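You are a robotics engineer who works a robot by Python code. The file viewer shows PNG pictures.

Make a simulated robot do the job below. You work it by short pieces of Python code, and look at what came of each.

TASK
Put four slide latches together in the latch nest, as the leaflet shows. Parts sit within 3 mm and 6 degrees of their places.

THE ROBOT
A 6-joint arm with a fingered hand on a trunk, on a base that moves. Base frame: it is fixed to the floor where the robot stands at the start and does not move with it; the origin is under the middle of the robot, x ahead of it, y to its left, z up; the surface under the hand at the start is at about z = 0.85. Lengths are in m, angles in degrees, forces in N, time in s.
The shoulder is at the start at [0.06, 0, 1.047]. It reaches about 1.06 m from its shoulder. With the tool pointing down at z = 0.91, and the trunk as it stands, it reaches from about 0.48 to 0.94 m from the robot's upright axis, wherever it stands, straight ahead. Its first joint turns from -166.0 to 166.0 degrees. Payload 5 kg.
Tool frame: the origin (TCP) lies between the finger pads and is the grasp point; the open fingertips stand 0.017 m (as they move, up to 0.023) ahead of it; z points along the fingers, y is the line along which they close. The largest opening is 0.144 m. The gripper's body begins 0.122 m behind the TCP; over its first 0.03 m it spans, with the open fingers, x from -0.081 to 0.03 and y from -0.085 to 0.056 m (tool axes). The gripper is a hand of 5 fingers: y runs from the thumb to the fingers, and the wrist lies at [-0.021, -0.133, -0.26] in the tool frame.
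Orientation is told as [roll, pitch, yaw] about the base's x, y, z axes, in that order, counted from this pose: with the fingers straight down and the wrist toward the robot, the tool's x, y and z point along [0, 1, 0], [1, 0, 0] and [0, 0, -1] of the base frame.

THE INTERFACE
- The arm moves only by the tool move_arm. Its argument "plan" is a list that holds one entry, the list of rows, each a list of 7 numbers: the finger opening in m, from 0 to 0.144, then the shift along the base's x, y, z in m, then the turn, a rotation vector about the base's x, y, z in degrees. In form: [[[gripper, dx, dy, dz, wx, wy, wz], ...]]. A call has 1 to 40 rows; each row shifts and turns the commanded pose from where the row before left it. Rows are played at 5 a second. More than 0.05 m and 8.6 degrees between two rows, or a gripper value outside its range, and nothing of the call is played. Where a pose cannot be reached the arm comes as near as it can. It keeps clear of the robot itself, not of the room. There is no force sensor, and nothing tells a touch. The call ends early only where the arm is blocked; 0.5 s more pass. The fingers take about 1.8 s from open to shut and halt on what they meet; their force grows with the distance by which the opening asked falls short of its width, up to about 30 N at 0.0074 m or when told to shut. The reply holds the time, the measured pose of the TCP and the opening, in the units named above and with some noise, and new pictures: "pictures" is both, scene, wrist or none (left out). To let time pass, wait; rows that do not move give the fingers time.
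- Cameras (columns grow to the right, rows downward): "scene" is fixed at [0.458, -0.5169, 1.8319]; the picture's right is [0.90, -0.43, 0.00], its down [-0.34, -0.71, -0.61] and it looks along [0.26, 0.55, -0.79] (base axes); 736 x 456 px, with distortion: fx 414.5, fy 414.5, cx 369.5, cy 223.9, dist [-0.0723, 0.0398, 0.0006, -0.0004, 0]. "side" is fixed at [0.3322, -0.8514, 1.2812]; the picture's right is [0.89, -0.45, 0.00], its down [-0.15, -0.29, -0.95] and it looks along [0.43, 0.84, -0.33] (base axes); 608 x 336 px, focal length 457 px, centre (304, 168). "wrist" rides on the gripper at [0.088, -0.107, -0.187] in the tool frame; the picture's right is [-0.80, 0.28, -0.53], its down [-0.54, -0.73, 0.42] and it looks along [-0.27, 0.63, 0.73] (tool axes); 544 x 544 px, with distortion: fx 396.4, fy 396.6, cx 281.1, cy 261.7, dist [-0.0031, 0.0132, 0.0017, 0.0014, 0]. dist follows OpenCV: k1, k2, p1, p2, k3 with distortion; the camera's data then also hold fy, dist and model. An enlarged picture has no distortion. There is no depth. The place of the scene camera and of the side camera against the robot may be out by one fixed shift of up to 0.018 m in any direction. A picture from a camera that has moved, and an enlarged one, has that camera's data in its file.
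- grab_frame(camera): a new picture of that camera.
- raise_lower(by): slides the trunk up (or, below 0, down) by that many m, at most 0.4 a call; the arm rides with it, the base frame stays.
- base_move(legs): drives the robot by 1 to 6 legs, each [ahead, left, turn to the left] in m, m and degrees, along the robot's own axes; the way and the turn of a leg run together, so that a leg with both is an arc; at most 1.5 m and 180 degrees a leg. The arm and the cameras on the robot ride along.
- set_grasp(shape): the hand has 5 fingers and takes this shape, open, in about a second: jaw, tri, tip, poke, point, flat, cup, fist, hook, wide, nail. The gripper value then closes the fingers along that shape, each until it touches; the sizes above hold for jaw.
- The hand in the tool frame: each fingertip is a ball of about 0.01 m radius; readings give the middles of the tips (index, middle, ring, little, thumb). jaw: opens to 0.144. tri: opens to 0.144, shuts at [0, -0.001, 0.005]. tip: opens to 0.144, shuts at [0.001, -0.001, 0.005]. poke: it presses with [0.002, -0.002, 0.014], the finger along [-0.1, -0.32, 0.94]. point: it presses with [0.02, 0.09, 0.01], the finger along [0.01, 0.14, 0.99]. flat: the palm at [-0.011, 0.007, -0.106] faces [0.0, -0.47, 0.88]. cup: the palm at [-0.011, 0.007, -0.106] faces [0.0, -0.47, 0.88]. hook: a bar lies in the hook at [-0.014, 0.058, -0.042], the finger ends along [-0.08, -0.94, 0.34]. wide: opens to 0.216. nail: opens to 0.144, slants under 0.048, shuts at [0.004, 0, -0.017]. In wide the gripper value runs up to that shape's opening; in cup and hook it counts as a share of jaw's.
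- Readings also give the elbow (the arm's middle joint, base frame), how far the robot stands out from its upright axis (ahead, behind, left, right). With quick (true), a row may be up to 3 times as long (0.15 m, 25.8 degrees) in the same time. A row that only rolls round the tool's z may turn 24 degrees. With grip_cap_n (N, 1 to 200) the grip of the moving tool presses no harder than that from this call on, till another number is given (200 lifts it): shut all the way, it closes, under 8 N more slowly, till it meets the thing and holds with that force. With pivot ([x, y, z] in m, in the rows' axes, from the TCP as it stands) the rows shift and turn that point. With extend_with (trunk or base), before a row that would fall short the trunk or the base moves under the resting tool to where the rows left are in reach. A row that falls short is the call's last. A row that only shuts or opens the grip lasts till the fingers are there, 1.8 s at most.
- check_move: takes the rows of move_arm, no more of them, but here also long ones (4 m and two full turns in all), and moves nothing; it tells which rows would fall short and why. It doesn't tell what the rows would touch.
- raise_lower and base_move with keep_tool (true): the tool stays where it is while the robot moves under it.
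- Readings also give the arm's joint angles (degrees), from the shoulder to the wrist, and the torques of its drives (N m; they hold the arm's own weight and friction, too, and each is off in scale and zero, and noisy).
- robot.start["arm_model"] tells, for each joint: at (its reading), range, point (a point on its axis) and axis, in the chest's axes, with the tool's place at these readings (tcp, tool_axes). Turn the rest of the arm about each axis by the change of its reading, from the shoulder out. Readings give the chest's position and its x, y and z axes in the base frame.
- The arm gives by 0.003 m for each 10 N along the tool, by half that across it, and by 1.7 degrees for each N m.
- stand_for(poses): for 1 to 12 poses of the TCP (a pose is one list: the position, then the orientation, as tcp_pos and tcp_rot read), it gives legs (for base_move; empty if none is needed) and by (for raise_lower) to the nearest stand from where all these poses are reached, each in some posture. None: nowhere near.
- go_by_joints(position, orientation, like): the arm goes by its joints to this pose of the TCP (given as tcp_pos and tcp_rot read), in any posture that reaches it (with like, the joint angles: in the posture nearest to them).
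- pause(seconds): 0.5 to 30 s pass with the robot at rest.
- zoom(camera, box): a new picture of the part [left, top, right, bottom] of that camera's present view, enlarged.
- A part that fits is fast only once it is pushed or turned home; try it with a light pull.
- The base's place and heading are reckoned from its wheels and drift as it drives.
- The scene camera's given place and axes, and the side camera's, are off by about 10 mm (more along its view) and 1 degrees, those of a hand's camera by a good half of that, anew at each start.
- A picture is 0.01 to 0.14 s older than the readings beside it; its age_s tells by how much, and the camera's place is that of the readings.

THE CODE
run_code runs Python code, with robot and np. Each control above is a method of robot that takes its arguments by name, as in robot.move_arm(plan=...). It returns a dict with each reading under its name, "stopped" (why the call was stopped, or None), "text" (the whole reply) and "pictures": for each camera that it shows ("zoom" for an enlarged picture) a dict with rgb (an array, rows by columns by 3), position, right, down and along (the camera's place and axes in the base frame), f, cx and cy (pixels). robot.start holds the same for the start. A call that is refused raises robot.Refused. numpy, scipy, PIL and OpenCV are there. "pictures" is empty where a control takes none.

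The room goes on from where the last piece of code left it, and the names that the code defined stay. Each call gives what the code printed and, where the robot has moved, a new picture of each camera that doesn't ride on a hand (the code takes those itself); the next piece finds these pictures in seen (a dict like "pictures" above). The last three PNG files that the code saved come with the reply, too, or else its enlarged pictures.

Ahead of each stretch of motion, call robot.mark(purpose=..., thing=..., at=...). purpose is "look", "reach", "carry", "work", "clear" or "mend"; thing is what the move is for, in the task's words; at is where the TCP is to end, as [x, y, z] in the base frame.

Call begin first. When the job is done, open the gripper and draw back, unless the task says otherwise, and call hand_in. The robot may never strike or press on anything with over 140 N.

Request:
begin()

```text
The code runs in /workdir/runs/start0.
time_s: 0.0
tcp_pos: [0.4802, -0.2004, 1.0794]
tcp_rot: [0.0, 0.0, 0.0]
opening: 0.1435
shape: jaw
fingertips: [[0.0088, 0.0809, 0.0048], [-0.016, 0.0817, 0.0068], [-0.0396, 0.083, -0.0007], [-0.0611, 0.0801, -0.0263], [0.0003, -0.0825, 0.0027]]
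joint angles: [37.8, -13.6, 0.0, 117.5, 13.8, 57.5, -67.1]
joint torques: [0.52, -13.37, -1.18, -16.71, 1.68, -0.63, -0.09]
elbow: [0.0247, 0.0296, 1.3986]
trunk travel left (down, up): [-0.456, 0.134]
robot x, y, heading: [-0.0026, -0.0005, 0.1]
stands out: [0.588, 0.319, 0.319, 0.319]
chest position: [0.001, 0.0002, 1.0469]
chest axes: [[1.0, 0.0, -0.0003], [0.0, 1.0, 0.0], [0.0003, 0.0, 1.0]]
at 0 s; pictures: scene, side
```

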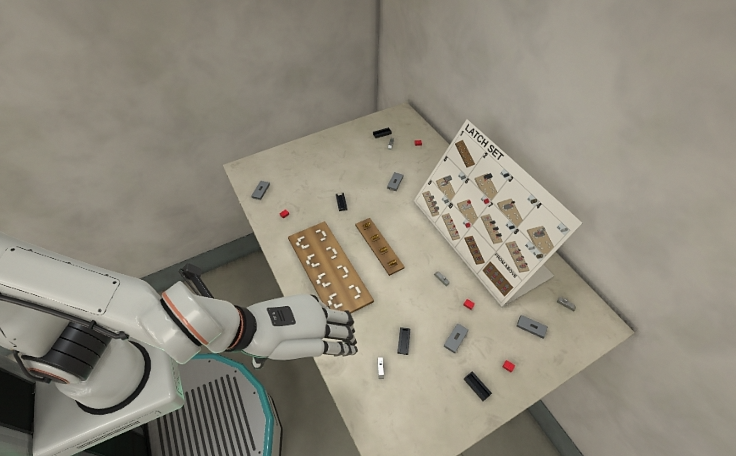

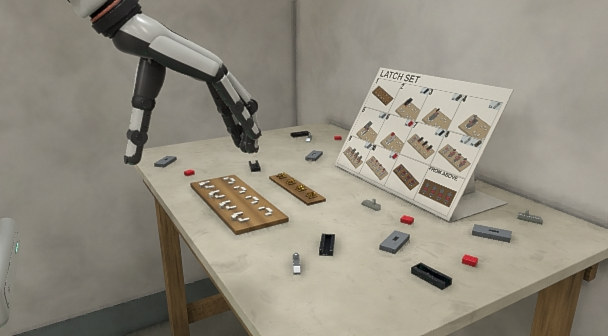

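```python
from PIL import Image
import cv2, json
def save(p,name,scale=1):
    im=Image.fromarray(p['rgb'] if isinstance(p,dict) else p)
    if scale!=1: im=im.resize((int(im.width*scale),int(im.height*scale)),Image.LANCZOS)
    im.save(name)
print(robot.start.keys())
print(robot.start['arm_model'])
for k,v in robot.start['pictures'].items(): print(k,{a:b for a,b in v.items() if a!='rgb'})
r=robot.zoom(camera='side',box=[330,55,520,230]); z=r['pictures']['zoom']; print({a:b for a,b in z.items() if a!='rgb'}, z['rgb'].shape)
save(z,'a.png')
r=robot.zoom(camera='scene',box=[405,115,590,310]); z=r['pictures']['zoom']; print(z['rgb'].shape)
save(z,'b.png')
```

```text
dict_keys(['stopped', 'text', 'time_s', 'tcp_pos', 'tcp_rot', 'opening', 'shape', 'fingertips', 'joint angles', 'joint torques', 'elbow', 'trunk travel left (down, up)', 'robot x, y, heading', 'stands out', 'chest position', 'chest axes', 'pictures', 'arm_model'])
{'at': [37.85, -13.6, 0.0, 117.47, 13.77, 57.49, -67.13], 'range': [[-164.0, 164.0], [-84.0, 118.0], [0.0, 0.0], [2.0, 147.0], [-164.0, 164.0], [-164.0, 164.0], [-172.0, 172.0]], 'point': [[0.0597, 0.0, -0.1714], [0.0597, 0.0, 0.0003], [0.0399, 0.0153, 0.1034], [0.0239, 0.0277, 0.3533], [0.132, -0.0562, 0.3598], [0.3458, -0.2224, 0.293], [0.388, -0.2225, 0.2371]], 'axis': [[0.0003, 0.0, -1.0], [0.6136, 0.7896, 0.0002], [0.0, 0.0, 0.0], [0.6136, 0.7896, 0.0002], [0.7667, -0.5957, -0.2395], [0.9385, 0.3358, 0.0805], [0.6018, -0.0009, -0.7987]], 'slides': [False, False, False, False, False, False, False], 'tcp': [0.4792, -0.2013, 0.0328], 'tool_axes': [[0.0008, 1.0, -0.0004], [1.0, -0.0008, -0.0001], [-0.0001, -0.0004, -1.0]]}
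scene {'position': array([ 0.458 , -0.5169,  1.8319]), 'right': array([ 0.9017, -0.4324,  0.    ]), 'down': array([-0.3419, -0.7129, -0.6123]), 'along': array([ 0.2648,  0.5521, -0.7906]), 'f': 414.5, 'cx': 369.5, 'cy': 223.9, 'fy': 414.5, 'dist': array([-0.0723,  0.0398,  0.0006, -0.0004,  0.    ]), 'model': 'radial', 'age_s': 0.025}
wrist {'position': array([ 0.3735, -0.1147,  1.2673]), 'right': array([ 0.2836, -0.796 ,  0.5347]), 'down': array([-0.7261, -0.5424, -0.4224]), 'along': array([ 0.6263, -0.2684, -0.7319]), 'f': 396.4, 'cx': 281.1, 'cy': 261.7, 'fy': 396.6, 'dist': array([-0.0031,  0.0132,  0.0017,  0.0014,  0.    ]), 'model': 'radial', 'age_s': 0.055}
side {'position': array([ 0.3322, -0.8514,  1.2812]), 'right': array([ 0.8928, -0.4505,  0.    ]), 'down': array([-0.147 , -0.2912, -0.9453]), 'along': array([ 0.4259,  0.8439, -0.3262]), 'f': 456.6, 'cx': 304.0, 'cy': 168.0, 'age_s': 0.036}
{'position': array([ 0.3322, -0.8514,  1.2812]), 'right': array([ 0.8928, -0.4505,  0.    ]), 'down': array([-0.147 , -0.2912, -0.9453]), 'along': array([ 0.4259,  0.8439, -0.3262]), 'f': 876.7, 'cx': 71.7, 'cy': 217.0, 'age_s': 0.036} (336, 608, 3)
(454, 736, 3)
at 0 s; pictures: a.png, b.png
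```

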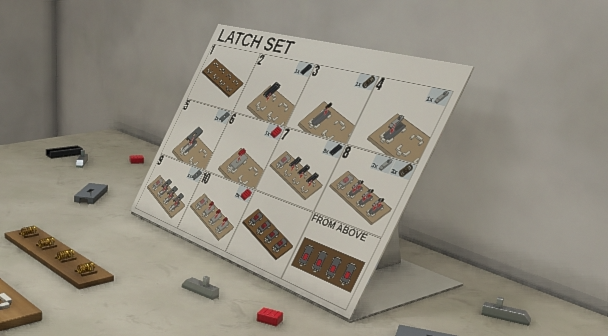

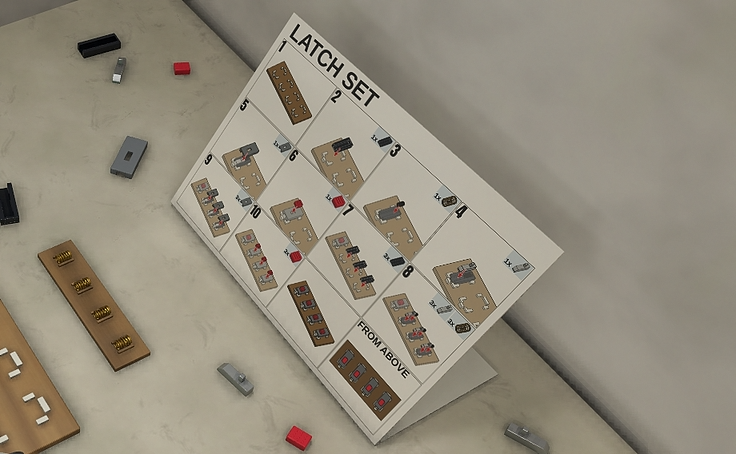

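```python
def zoom(cam,box):
    return robot.zoom(camera=cam,box=[float(b) for b in box])['pictures']['zoom']
z1=zoom('side',[385,75,455,135]); save(z1,'a.png',2); print(z1['f'])
z2=zoom('side',[440,85,510,150]); save(z2,'b.png',2)
z3=zoom('side',[335,110,425,180]); save(z3,'c.png',2)
```

```text
2557.1
at 0 s; pictures: a.png, b.png, c.png
```

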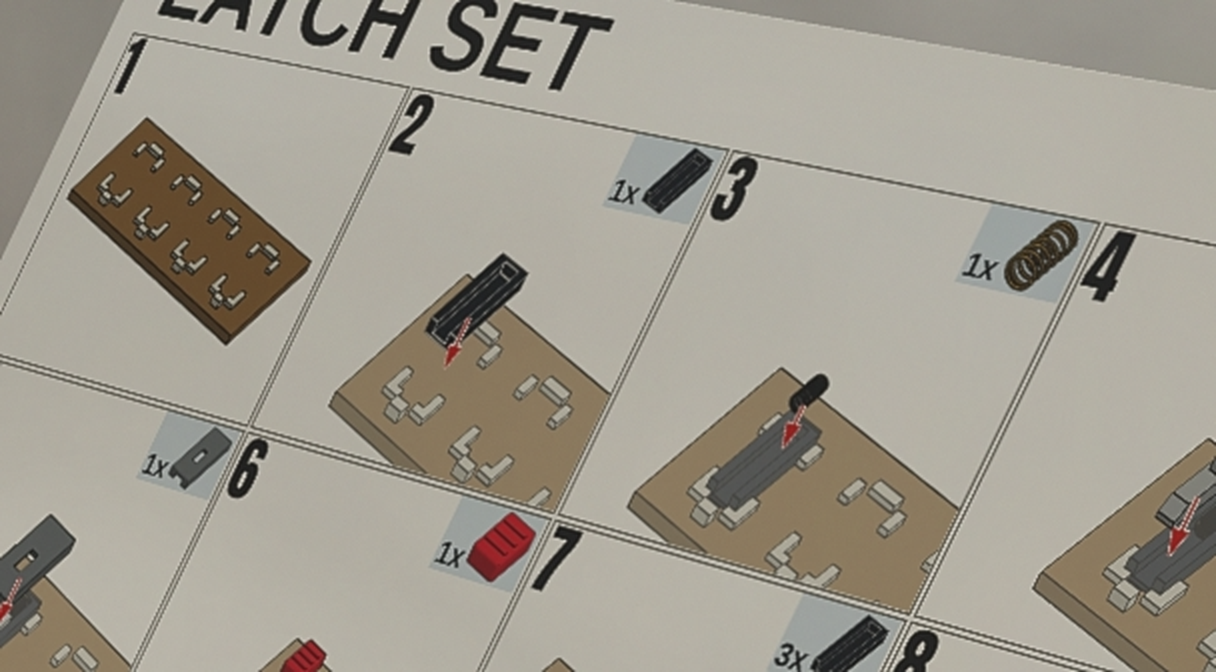

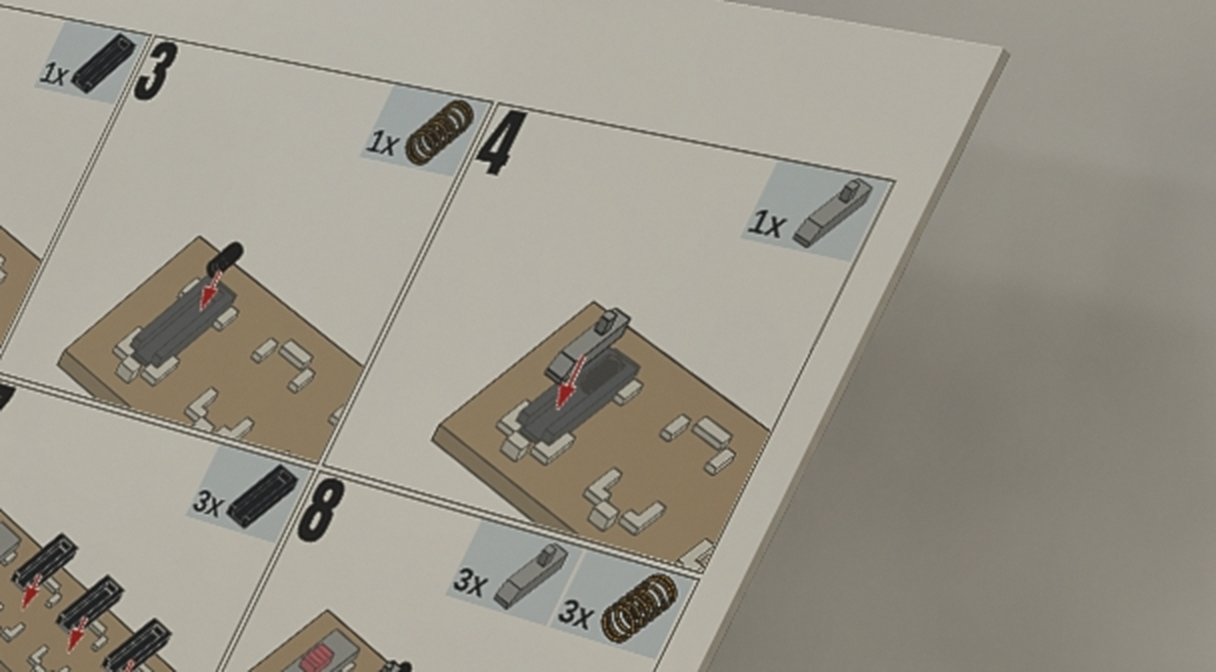

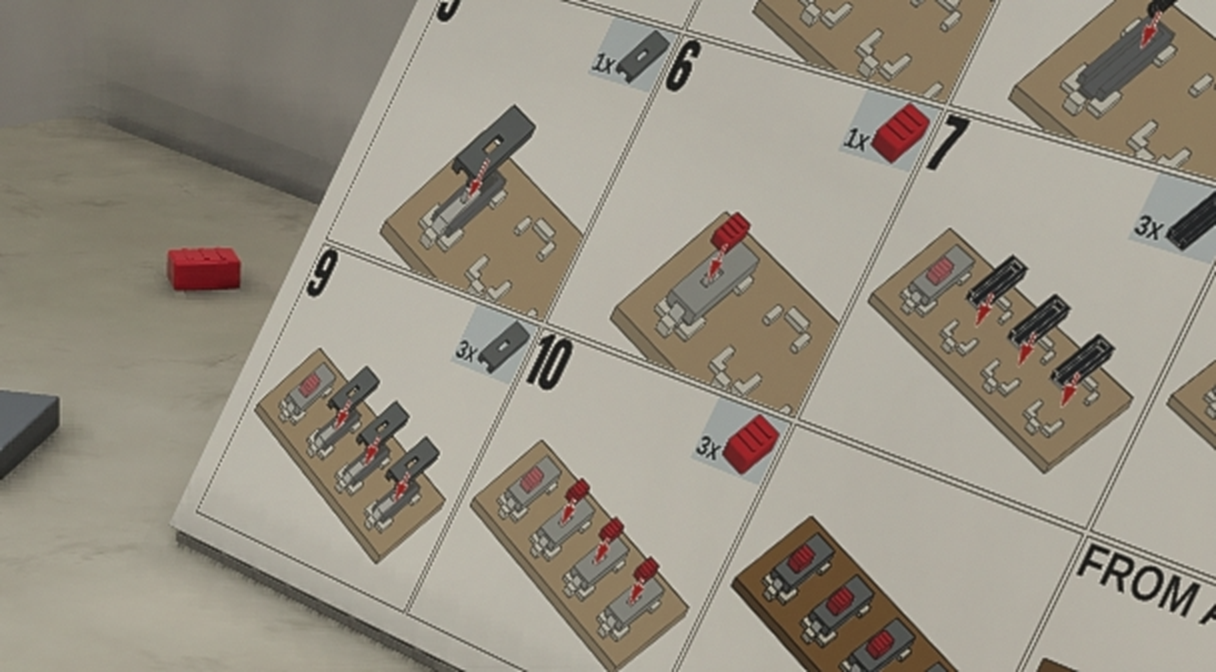

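```python
z1=zoom('side',[385,160,486,216]); save(z1,'a.png',2); print(z1['f'])
z2=zoom('side',[190,170,291,236]); save(z2,'b.png',2)
z3=zoom('scene',[270,215,400,315]); save(z3,'c.png',2)
```

```text
2739.8
at 0 s; pictures: a.png, b.png, c.png
```

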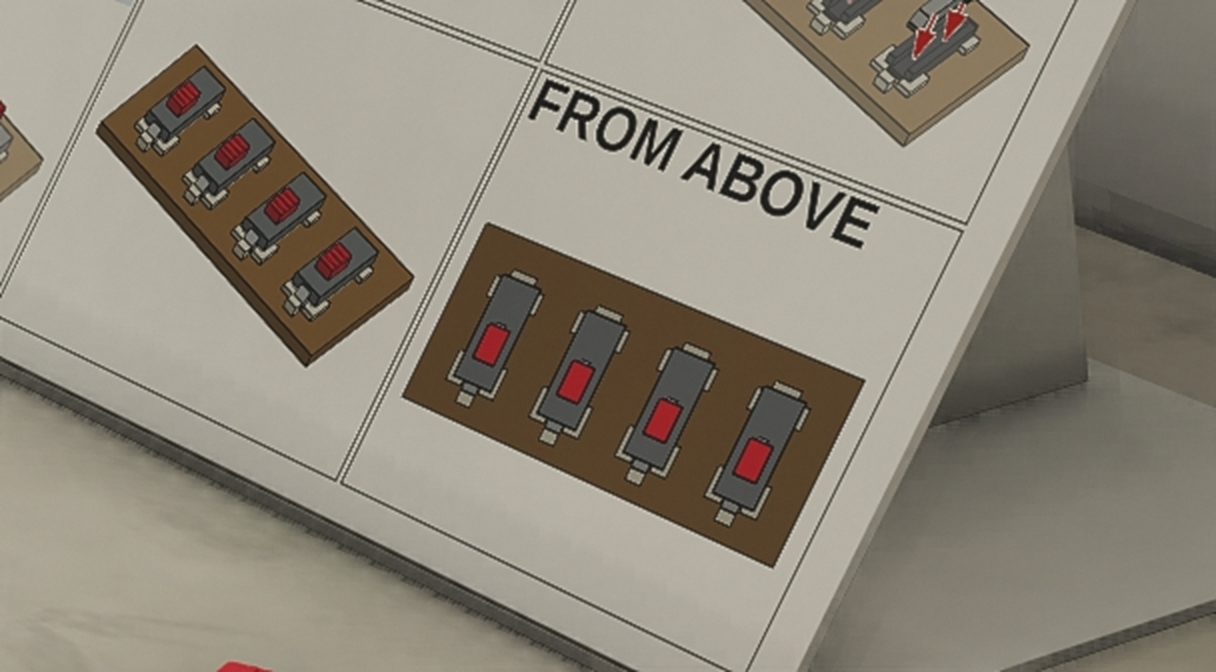

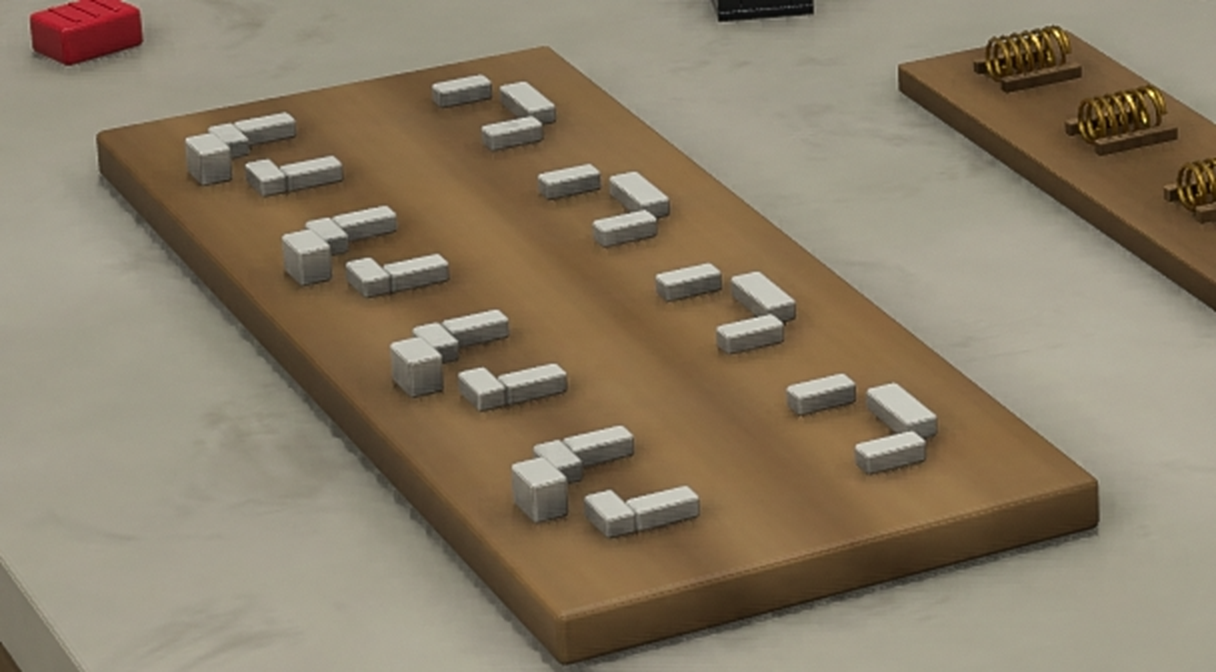

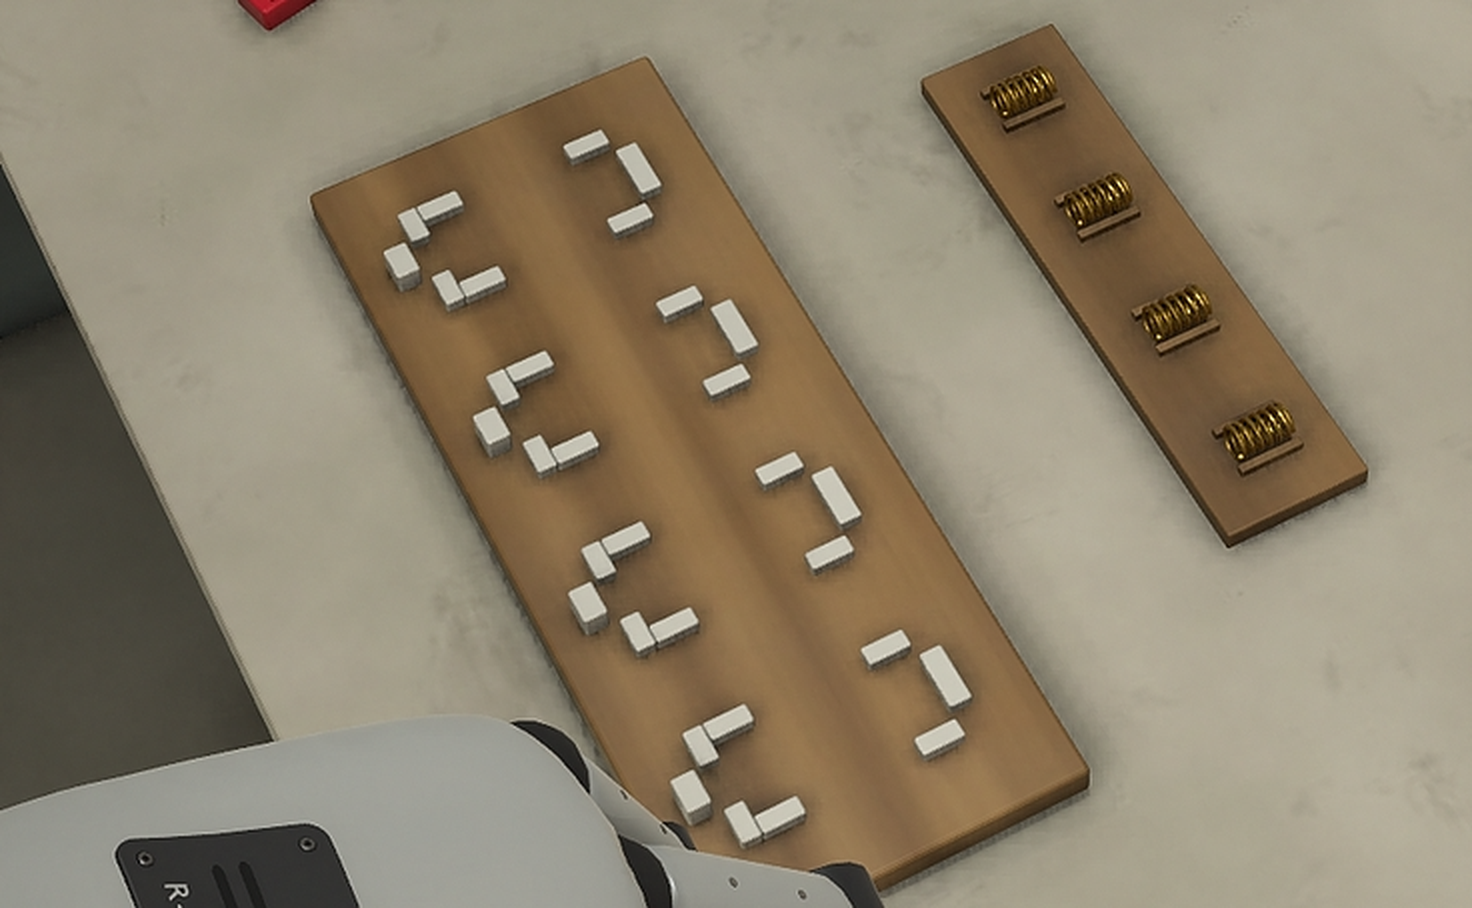

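```python
def zc(cam,u,v):
    if cam=='scene': w,h,W,H=736/6,456/6,736,456
    elif cam=='side': w,h,W,H=608/6,336/6,608,336
    else: w,h,W,H=544/6,544/6,544,544
    l=min(max(u-w/2,0),W-w); t=min(max(v-h/2,0),H-h)
    return zoom(cam,[l,t,l+w,t+h])
def grid(ims,n,name,scale=1):
    ims=[i['rgb'] if isinstance(i,dict) else i for i in ims]
    h=max(i.shape[0] for i in ims); w=max(i.shape[1] for i in ims)
    m=(len(ims)+n-1)//n
    G=np.zeros((m*h,n*w,3),np.uint8)
    for k,i in enumerate(ims): G[k//n*h:k//n*h+i.shape[0],k%n*w:k%n*w+i.shape[1]]=i
    save(G,name,scale)
S=[zc('side',*p) for p in [(315,255),(415,258),(490,235),(385,212),(305,145),(180,168)]]
grid(S,2,'a.png',1.3)
C=[zc('scene',*p) for p in [(410,350),(485,365),(545,320),(455,292),(395,150),(300,200)]]
grid(C,2,'b.png',1.2)
w=robot.grab_frame(camera='wrist')['pictures']['wrist']; save(w,'c.png',1.5)
```

```text
at 0 s; pictures: a.png, b.png, c.png
```

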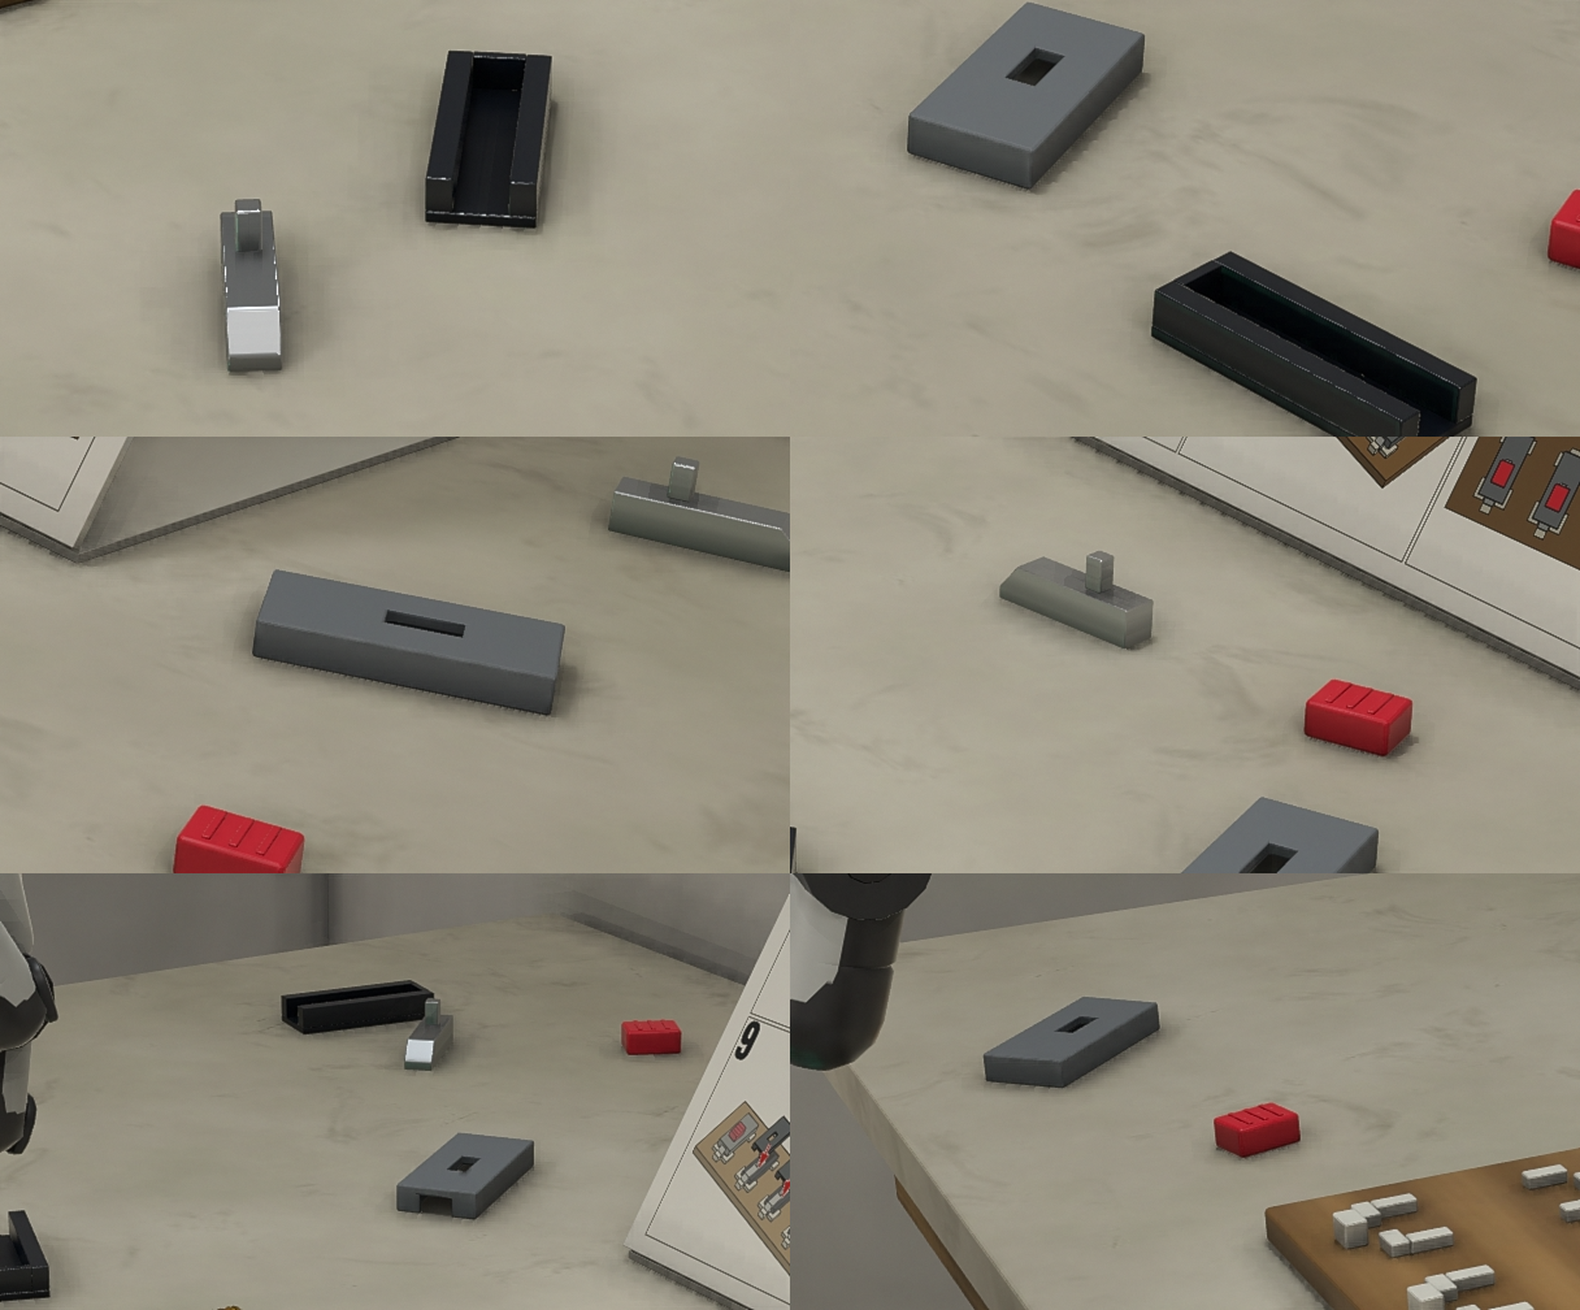

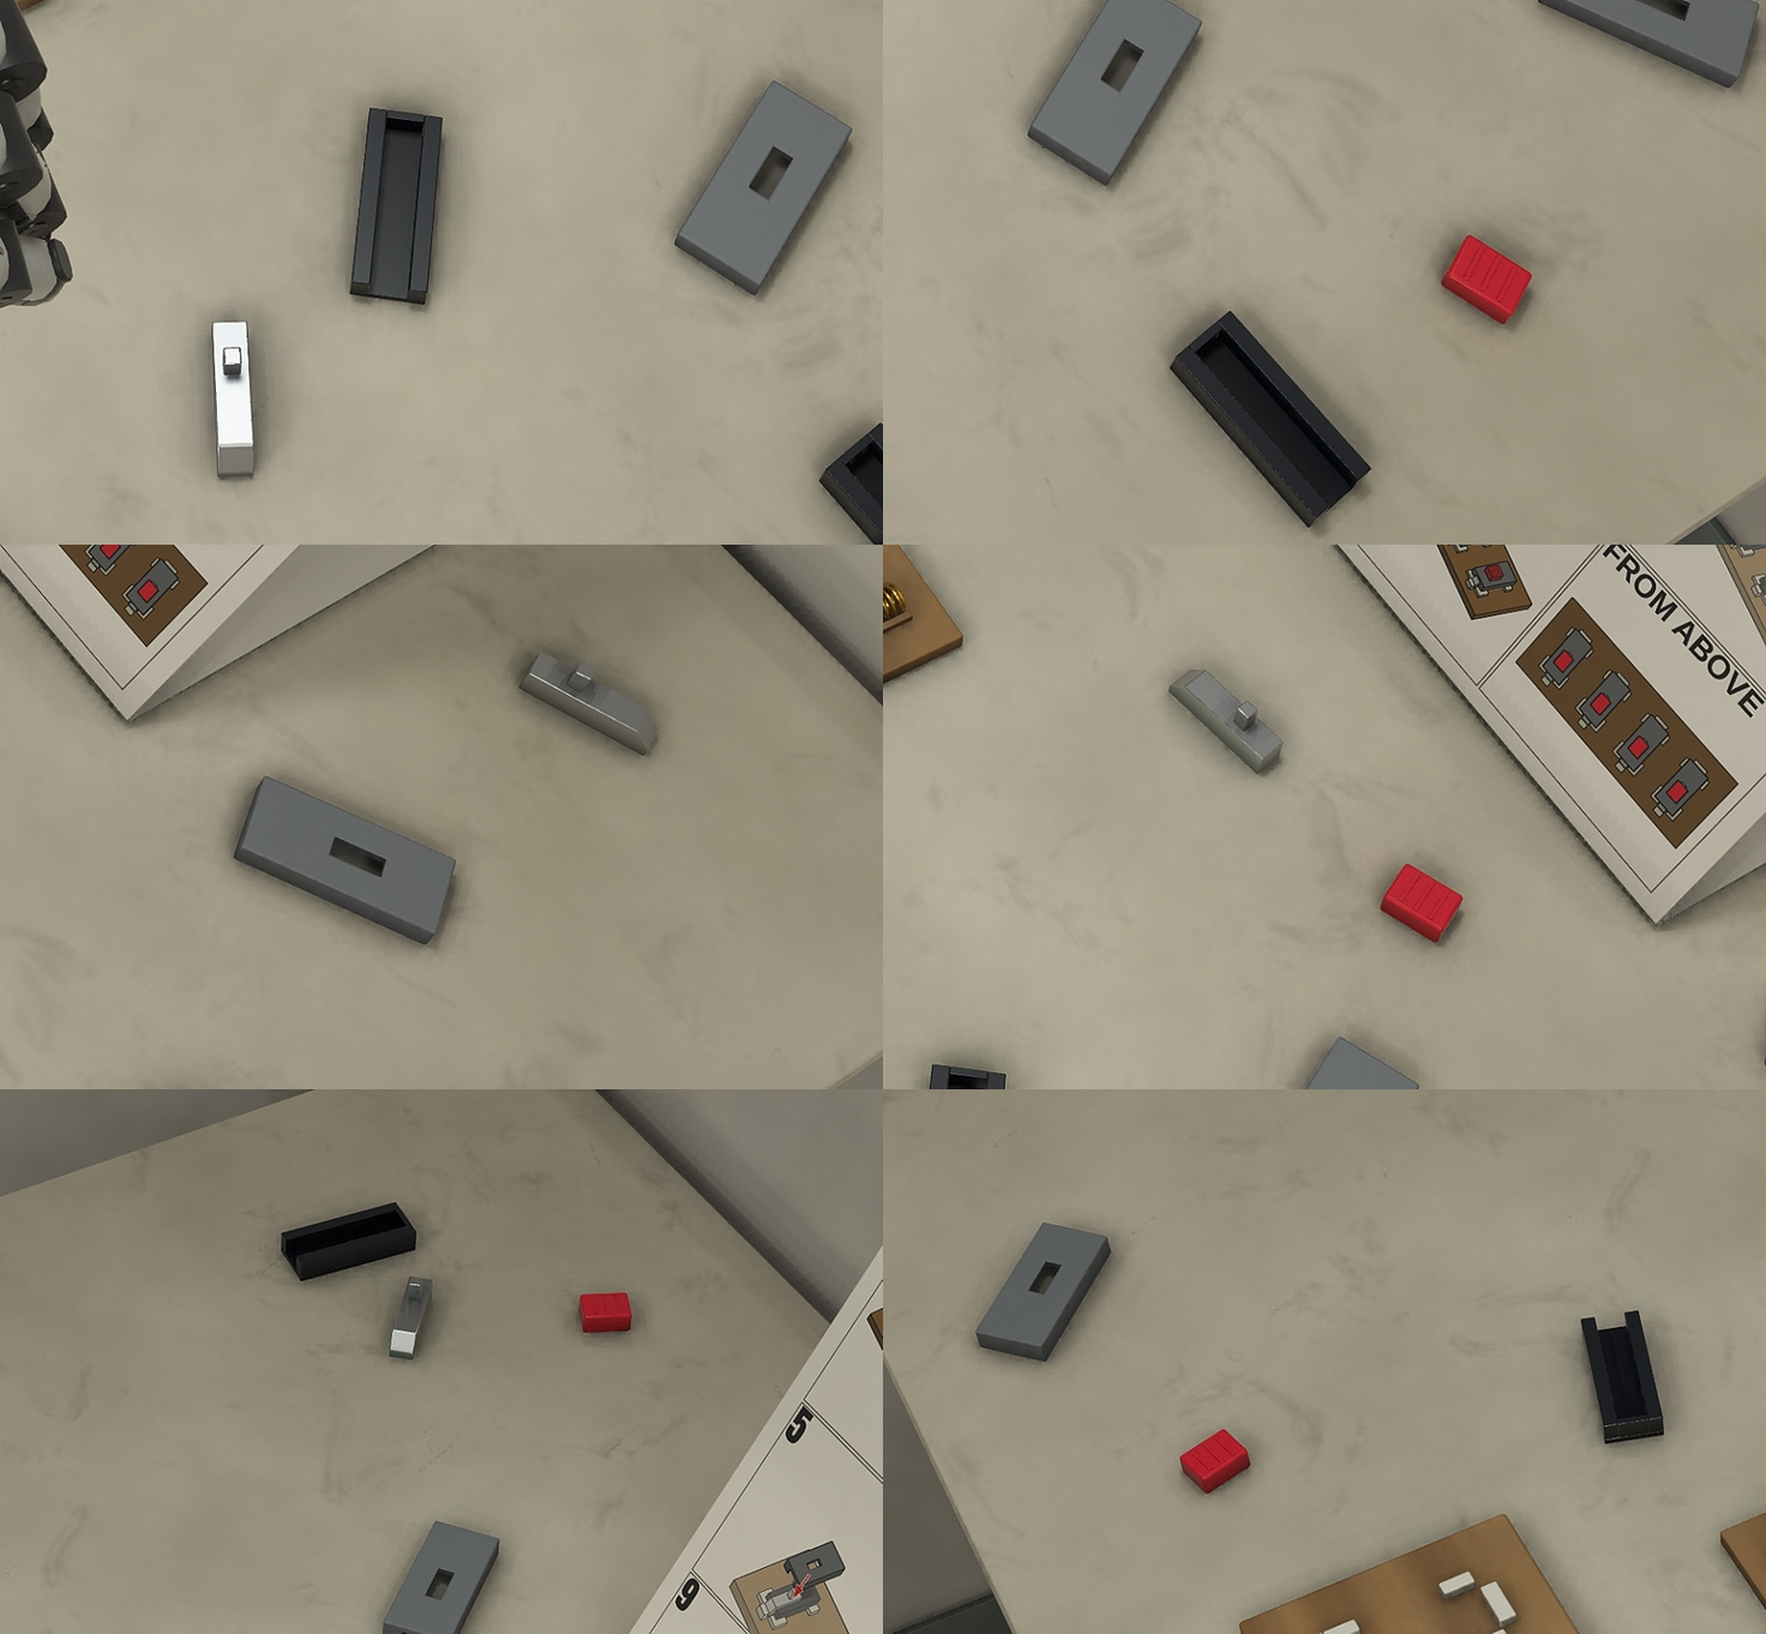

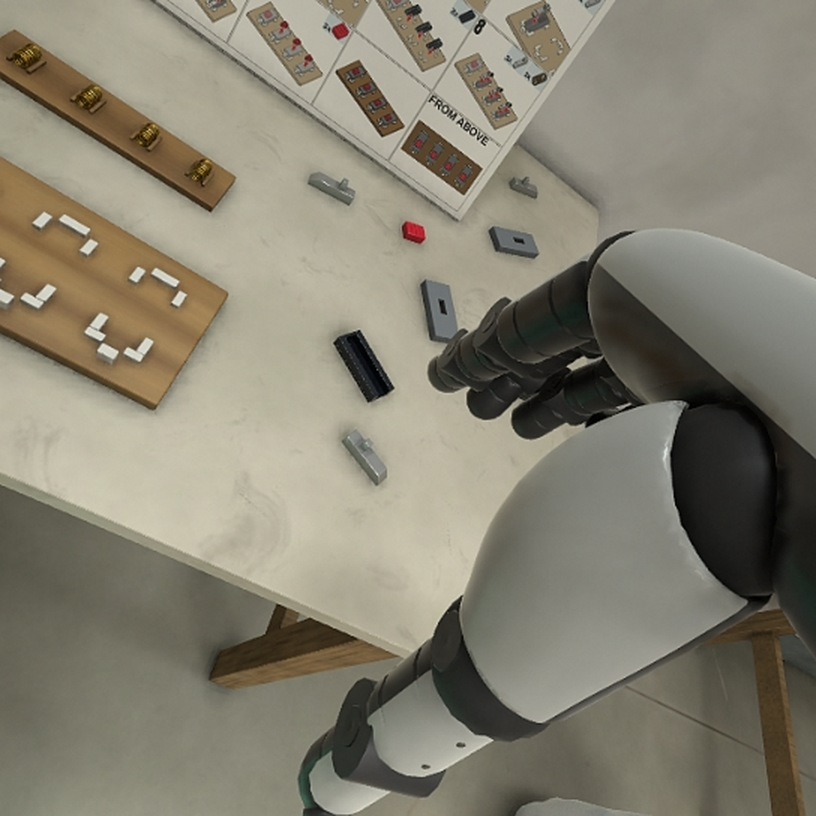

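```python
from scipy.spatial.transform import Rotation as Rot
from scipy.optimize import least_squares
np.set_printoptions(precision=4,suppress=True,linewidth=160)
def Rc(p):
    M=np.array([p['right'],p['down'],p['along']]).T
    U,_,Vt=np.linalg.svd(M); return U@Vt
def proj(p,X):
    X=np.atleast_2d(X); c=(X-p['position'])@Rc(p)
    x=c[:,0]/c[:,2]; y=c[:,1]/c[:,2]
    if p.get('dist') is not None:
        k1,k2,p1,p2,k3=p['dist']; r2=x*x+y*y; s=1+k1*r2+k2*r2*r2
        x,y=x*s+2*p1*x*y+p2*(r2+2*x*x), y*s+p1*(r2+2*y*y)+2*p2*x*y
    return np.c_[p['f']*x+p['cx'],p.get('fy',p['f'])*y+p['cy']]
def ray(p,uv):
    uv=np.atleast_2d(uv).astype(float)
    if p.get('dist') is not None:
        K=np.array([[p['f'],0,p['cx']],[0,p.get('fy',p['f']),p['cy']],[0,0,1]])
        n=cv2.undistortPoints(uv[:,None],K,np.array(p['dist']))[:,0]
    else: n=np.c_[(uv[:,0]-p['cx'])/p['f'],(uv[:,1]-p['cy'])/p.get('fy',p['f'])]
    d=np.c_[n,np.ones(len(n))]@Rc(p).T
    return d/np.linalg.norm(d,axis=1)[:,None]
def onz(p,uv,z):
    d=ray(p,uv); t=(z-p['position'][2])/d[:,2]; return p['position']+d*t[:,None]
SC=robot.start['pictures']['scene']; SD=robot.start['pictures']['side']; W0=robot.start['pictures']['wrist']
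rough={'H1':(404,340),'H2':(477,385),'H3':(341,201),'H4':(382,132),'B1':(380,367),'B2':(441,278),'B3':(566,303),'B4':(390,144),
 'C1':(456,338),'C2':(532,326),'C3':(396,181),'C4':(261,189),'K1':(468,304),'K2':(509,366),'K3':(284,213),'K4':(418,143),
 'S1':(366,226),'S2':(375,238),'S3':(384,251),'S4':(393,265),'N':(330,265)}
for k,v in rough.items():
    X=onz(SC,v,0.856)[0]; print(k,X,round(np.hypot(*X[:2]),3))
print({a:b for a,b in C[0].items() if a!='rgb'})
def ortho(p,x0,x1,y0,y1,z,res):
    # picture: up = +x, left = +y
    xs=np.arange(x1,x0,-res); ys=np.arange(y1,y0,-res)
    X,Y=np.meshgrid(xs,ys,indexing='ij'); P=np.c_[X.ravel(),Y.ravel(),np.full(X.size,z)]
    uv=proj(p,P).astype(np.float32).reshape(X.shape+(2,))
    return cv2.remap(p['rgb'],uv[...,0],uv[...,1],cv2.INTER_CUBIC)
save(ortho(SC,0.35,1.25,-0.65,0.75,0.85,0.001),'a.png')
```

```text
H1 [ 0.7052 -0.1976  0.856 ] 0.732
H2 [ 0.8054 -0.368   0.856 ] 0.885
H3 [0.7438 0.2842 0.856 ] 0.796
H4 [1.0071 0.5237 0.856 ] 1.135
B1 [ 0.6222 -0.232   0.856 ] 0.664
B2 [ 0.8795 -0.0866  0.856 ] 0.884
B3 [ 1.1377 -0.2966  0.856 ] 1.176
B4 [1.0033 0.4536 0.856 ] 1.101
C1 [ 0.8234 -0.2493  0.856 ] 0.86
C2 [ 1.0145 -0.3078  0.856 ] 1.06
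C3 [0.9384 0.2861 0.856 ] 0.981
C4 [0.5326 0.4424 0.856 ] 0.692
K1 [ 0.9021 -0.1843  0.856 ] 0.921
K2 [ 0.8994 -0.3648  0.856 ] 0.971
K3 [0.568  0.3152 0.856 ] 0.65
K4 [1.095  0.4159 0.856 ] 1.171
S1 [0.7721 0.162  0.856 ] 0.789
S2 [0.7768 0.111  0.856 ] 0.785
S3 [0.7799 0.0592 0.856 ] 0.782
S4 [0.7813 0.0067 0.856 ] 0.781
N [0.624  0.0821 0.856 ] 0.629
{'position': array([ 0.458 , -0.5169,  1.8319]), 'right': array([ 0.9017, -0.4324,  0.    ]), 'down': array([-0.3419, -0.7129, -0.6123]), 'along': array([ 0.2648,  0.5521, -0.7906]), 'f': 2414.7, 'cx': 128.3, 'cy': -515.0, 'age_s': 0.025}
at 0 s; pictures: a.png
```

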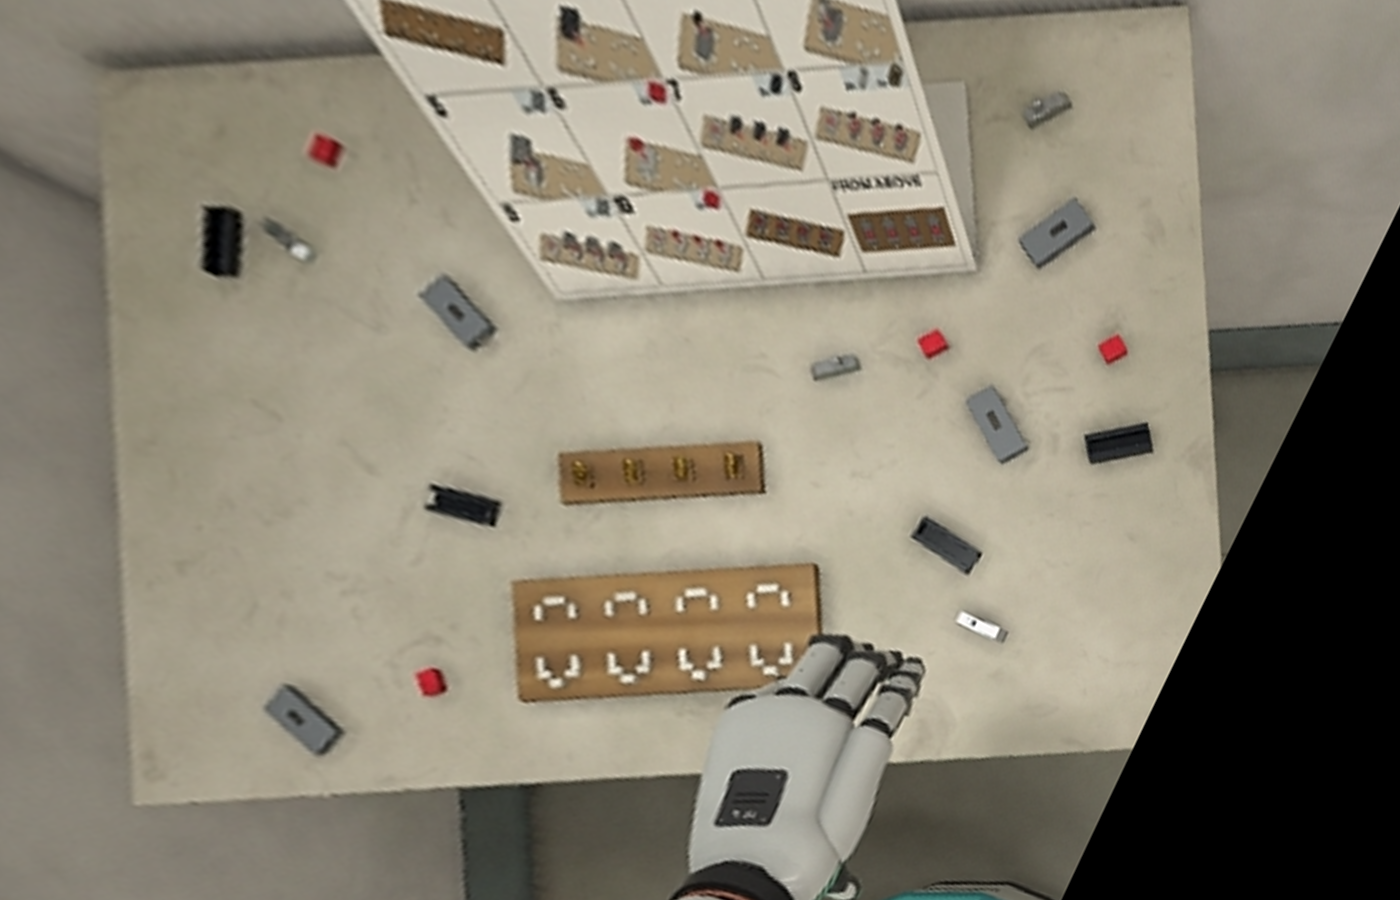

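```python
import time
t=time.time()
for i in range(6):
    r=robot.grab_frame(camera='wrist'); w=r['pictures']['wrist']
    print(r.get('tcp_pos'),r.get('tcp_rot'),w['position'],w['right'],w['along'],r.get('robot x, y, heading'))
print(r.keys()); print(r['text'])
print(time.time()-t)
t=time.time()
for i in range(3):
    r=robot.zoom(camera='wrist',box=[100,200,190.6,290.6]); w=r['pictures']['zoom']
    print({a:b for a,b in w.items() if a!='rgb'},w['rgb'].shape)
print(r.keys(),time.time()-t)
import os; print(os.cpu_count()); print(cv2.__version__)
```

```text
None None [ 0.3735 -0.1147  1.2673] [ 0.2836 -0.796   0.5347] [ 0.6263 -0.2684 -0.7319] None
None None [ 0.3735 -0.1147  1.2673] [ 0.2836 -0.796   0.5347] [ 0.6263 -0.2684 -0.7319] None
None None [ 0.3735 -0.1147  1.2673] [ 0.2836 -0.796   0.5347] [ 0.6263 -0.2684 -0.7319] None
None None [ 0.3735 -0.1147  1.2673] [ 0.2836 -0.796   0.5347] [ 0.6263 -0.2684 -0.7319] None
None None [ 0.3735 -0.1147  1.2673] [ 0.2836 -0.796   0.5347] [ 0.6263 -0.2684 -0.7319] None
None None [ 0.3735 -0.1147  1.2673] [ 0.2836 -0.796   0.5347] [ 0.6263 -0.2684 -0.7319] None
dict_keys(['stopped', 'text', 'taken', 'pictures'])
taken
2.9445910453796387
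{'position': array([ 0.3735, -0.1147,  1.2673]), 'right': array([ 0.2836, -0.796 ,  0.5347]), 'down': array([-0.7261, -0.5424, -0.4224]), 'along': array([ 0.6263, -0.2684, -0.7319]), 'f': 2370.6, 'cx': 1085.4, 'cy': 370.9, 'age_s': 0.055} (544, 544, 3)
{'position': array([ 0.3735, -0.1147,  1.2673]), 'right': array([ 0.2836, -0.796 ,  0.5347]), 'down': array([-0.7261, -0.5424, -0.4224]), 'along': array([ 0.6263, -0.2684, -0.7319]), 'f': 2370.6, 'cx': 1085.4, 'cy': 370.9, 'age_s': 0.055} (544, 544, 3)
{'position': array([ 0.3735, -0.1147,  1.2673]), 'right': array([ 0.2836, -0.796 ,  0.5347]), 'down': array([-0.7261, -0.5424, -0.4224]), 'along': array([ 0.6263, -0.2684, -0.7319]), 'f': 2370.6, 'cx': 1085.4, 'cy': 370.9, 'age_s': 0.055} (544, 544, 3)
dict_keys(['stopped', 'text', '5.98 times; it has an f, cx and cy of its own', 'pictures']) 0.980175256729126
2
4.12.0
at 0 s; pictures: 029_zoom.png, 030_zoom.png, 031_zoom.png
```

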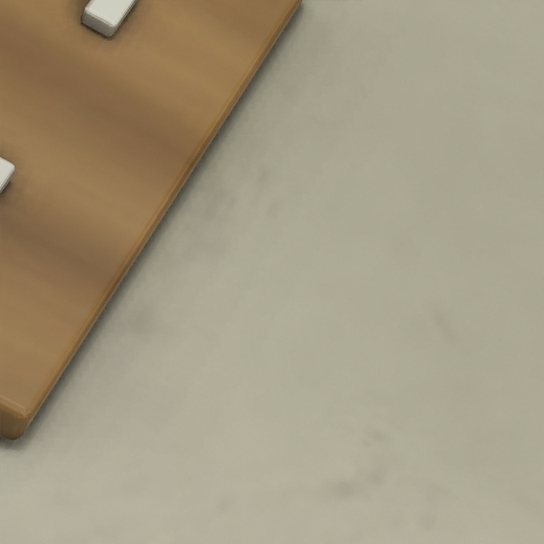

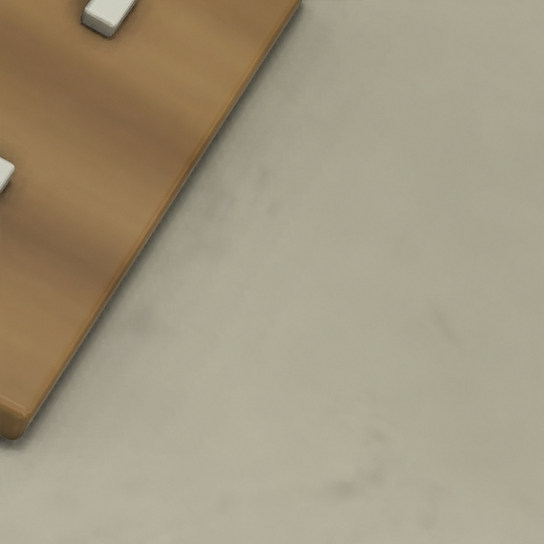

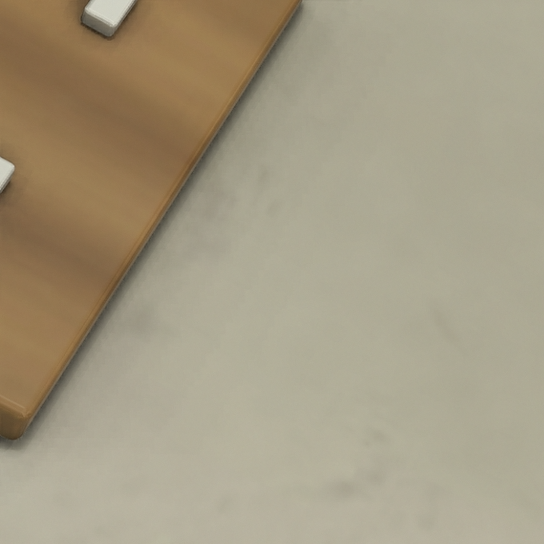

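```python
import pickle
SIZE={'scene':(736,456),'side':(608,336),'wrist':(544,544)}
def samp(img,uv,interp=cv2.INTER_LINEAR):
    uv=np.asarray(uv,np.float32)-0.5
    return cv2.remap(img,uv[...,0],uv[...,1],interp,borderMode=cv2.BORDER_CONSTANT)
def mosaic(cam,box,zf=6):
    W,H=SIZE[cam]; w,h=W/zf,H/zf
    l,t,r,b=box; l=max(l,0);t=max(t,0);r=min(r,W);b=min(b,H)
    nx=max(1,int(np.ceil((r-l-w)/(w*0.88)))+1); ny=max(1,int(np.ceil((b-t-h)/(h*0.88)))+1)
    xs=np.linspace(l,r-w,nx) if nx>1 else [np.clip((l+r-w)/2,0,W-w)]
    ys=np.linspace(t,b-h,ny) if ny>1 else [np.clip((t+b-h)/2,0,H-h)]
    T=[zoom(cam,[x,y,x+w-1e-6,y+h-1e-6]) for y in ys for x in xs]
    if len(T)==1:
        T[0]['cam']=cam; T[0]['mask']=np.ones(T[0]['rgb'].shape[:2],bool); return T[0]
    f=np.median([p['f'] for p in T])
    x0=min(-p['cx']/p['f'] for p in T); x1=max((p['rgb'].shape[1]-p['cx'])/p['f'] for p in T)
    y0=min(-p['cy']/p['f'] for p in T); y1=max((p['rgb'].shape[0]-p['cy'])/p['f'] for p in T)
    MW,MH=int((x1-x0)*f),int((y1-y0)*f); cx,cy=-x0*f,-y0*f
    acc=np.zeros((MH,MW,3),np.float32); ws=np.zeros((MH,MW),np.float32)
    for p in T:
        hh,ww=p['rgb'].shape[:2]; s=f/p['f']
        A=np.array([[s,0,cx-s*p['cx']+0.5*s-0.5],[0,s,cy-s*p['cy']+0.5*s-0.5]])
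        wx=np.minimum(np.arange(ww),np.arange(ww)[::-1]).clip(0,30)/30; wy=np.minimum(np.arange(hh),np.arange(hh)[::-1]).clip(0,30)/30
        wt=(wy[:,None]*wx[None]).astype(np.float32)
        ox,oy=max(int(A[0,2])-2,0),max(int(A[1,2])-2,0); ex,ey=min(int(A[0,2]+s*ww)+3,MW),min(int(A[1,2]+s*hh)+3,MH)
        A[0,2]-=ox;A[1,2]-=oy
        im=cv2.warpAffine(p['rgb'].astype(np.float32),A,(ex-ox,ey-oy),flags=cv2.INTER_CUBIC,borderMode=cv2.BORDER_REPLICATE); wi=cv2.warpAffine(wt,A,(ex-ox,ey-oy))
        acc[oy:ey,ox:ex]+=im*wi[...,None]; ws[oy:ey,ox:ex]+=wi
    out={k:T[0][k] for k in ('position','right','down','along')}
    out.update(f=f,cx=cx,cy=cy,cam=cam,rgb=np.clip(acc/np.maximum(ws,1e-6)[...,None],0,255).astype(np.uint8),mask=ws>1e-3)
    return out
t=time.time()
Msc=mosaic('scene',[215,95,645,456]); print(time.time()-t)
Msd=mosaic('side',[120,60,608,336]); print(time.time()-t)
Mw0=mosaic('wrist',[0,0,544,544]); print(time.time()-t)
pickle.dump((Msc,Msd,Mw0),open('m0.pkl','wb'))
print(Msc['rgb'].shape,Msd['rgb'].shape,Mw0['rgb'].shape)
save(Msc,'a.png',0.6); save(Msd,'b.png',0.6); save(Mw0,'c.png',0.5)
```

```text
15.170362710952759
28.866217374801636
56.593186378479004
(2167, 2592, 3) (1656, 2928, 3) (3258, 3261, 3)
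at 0 s; pictures: a.png, b.png, c.png
```

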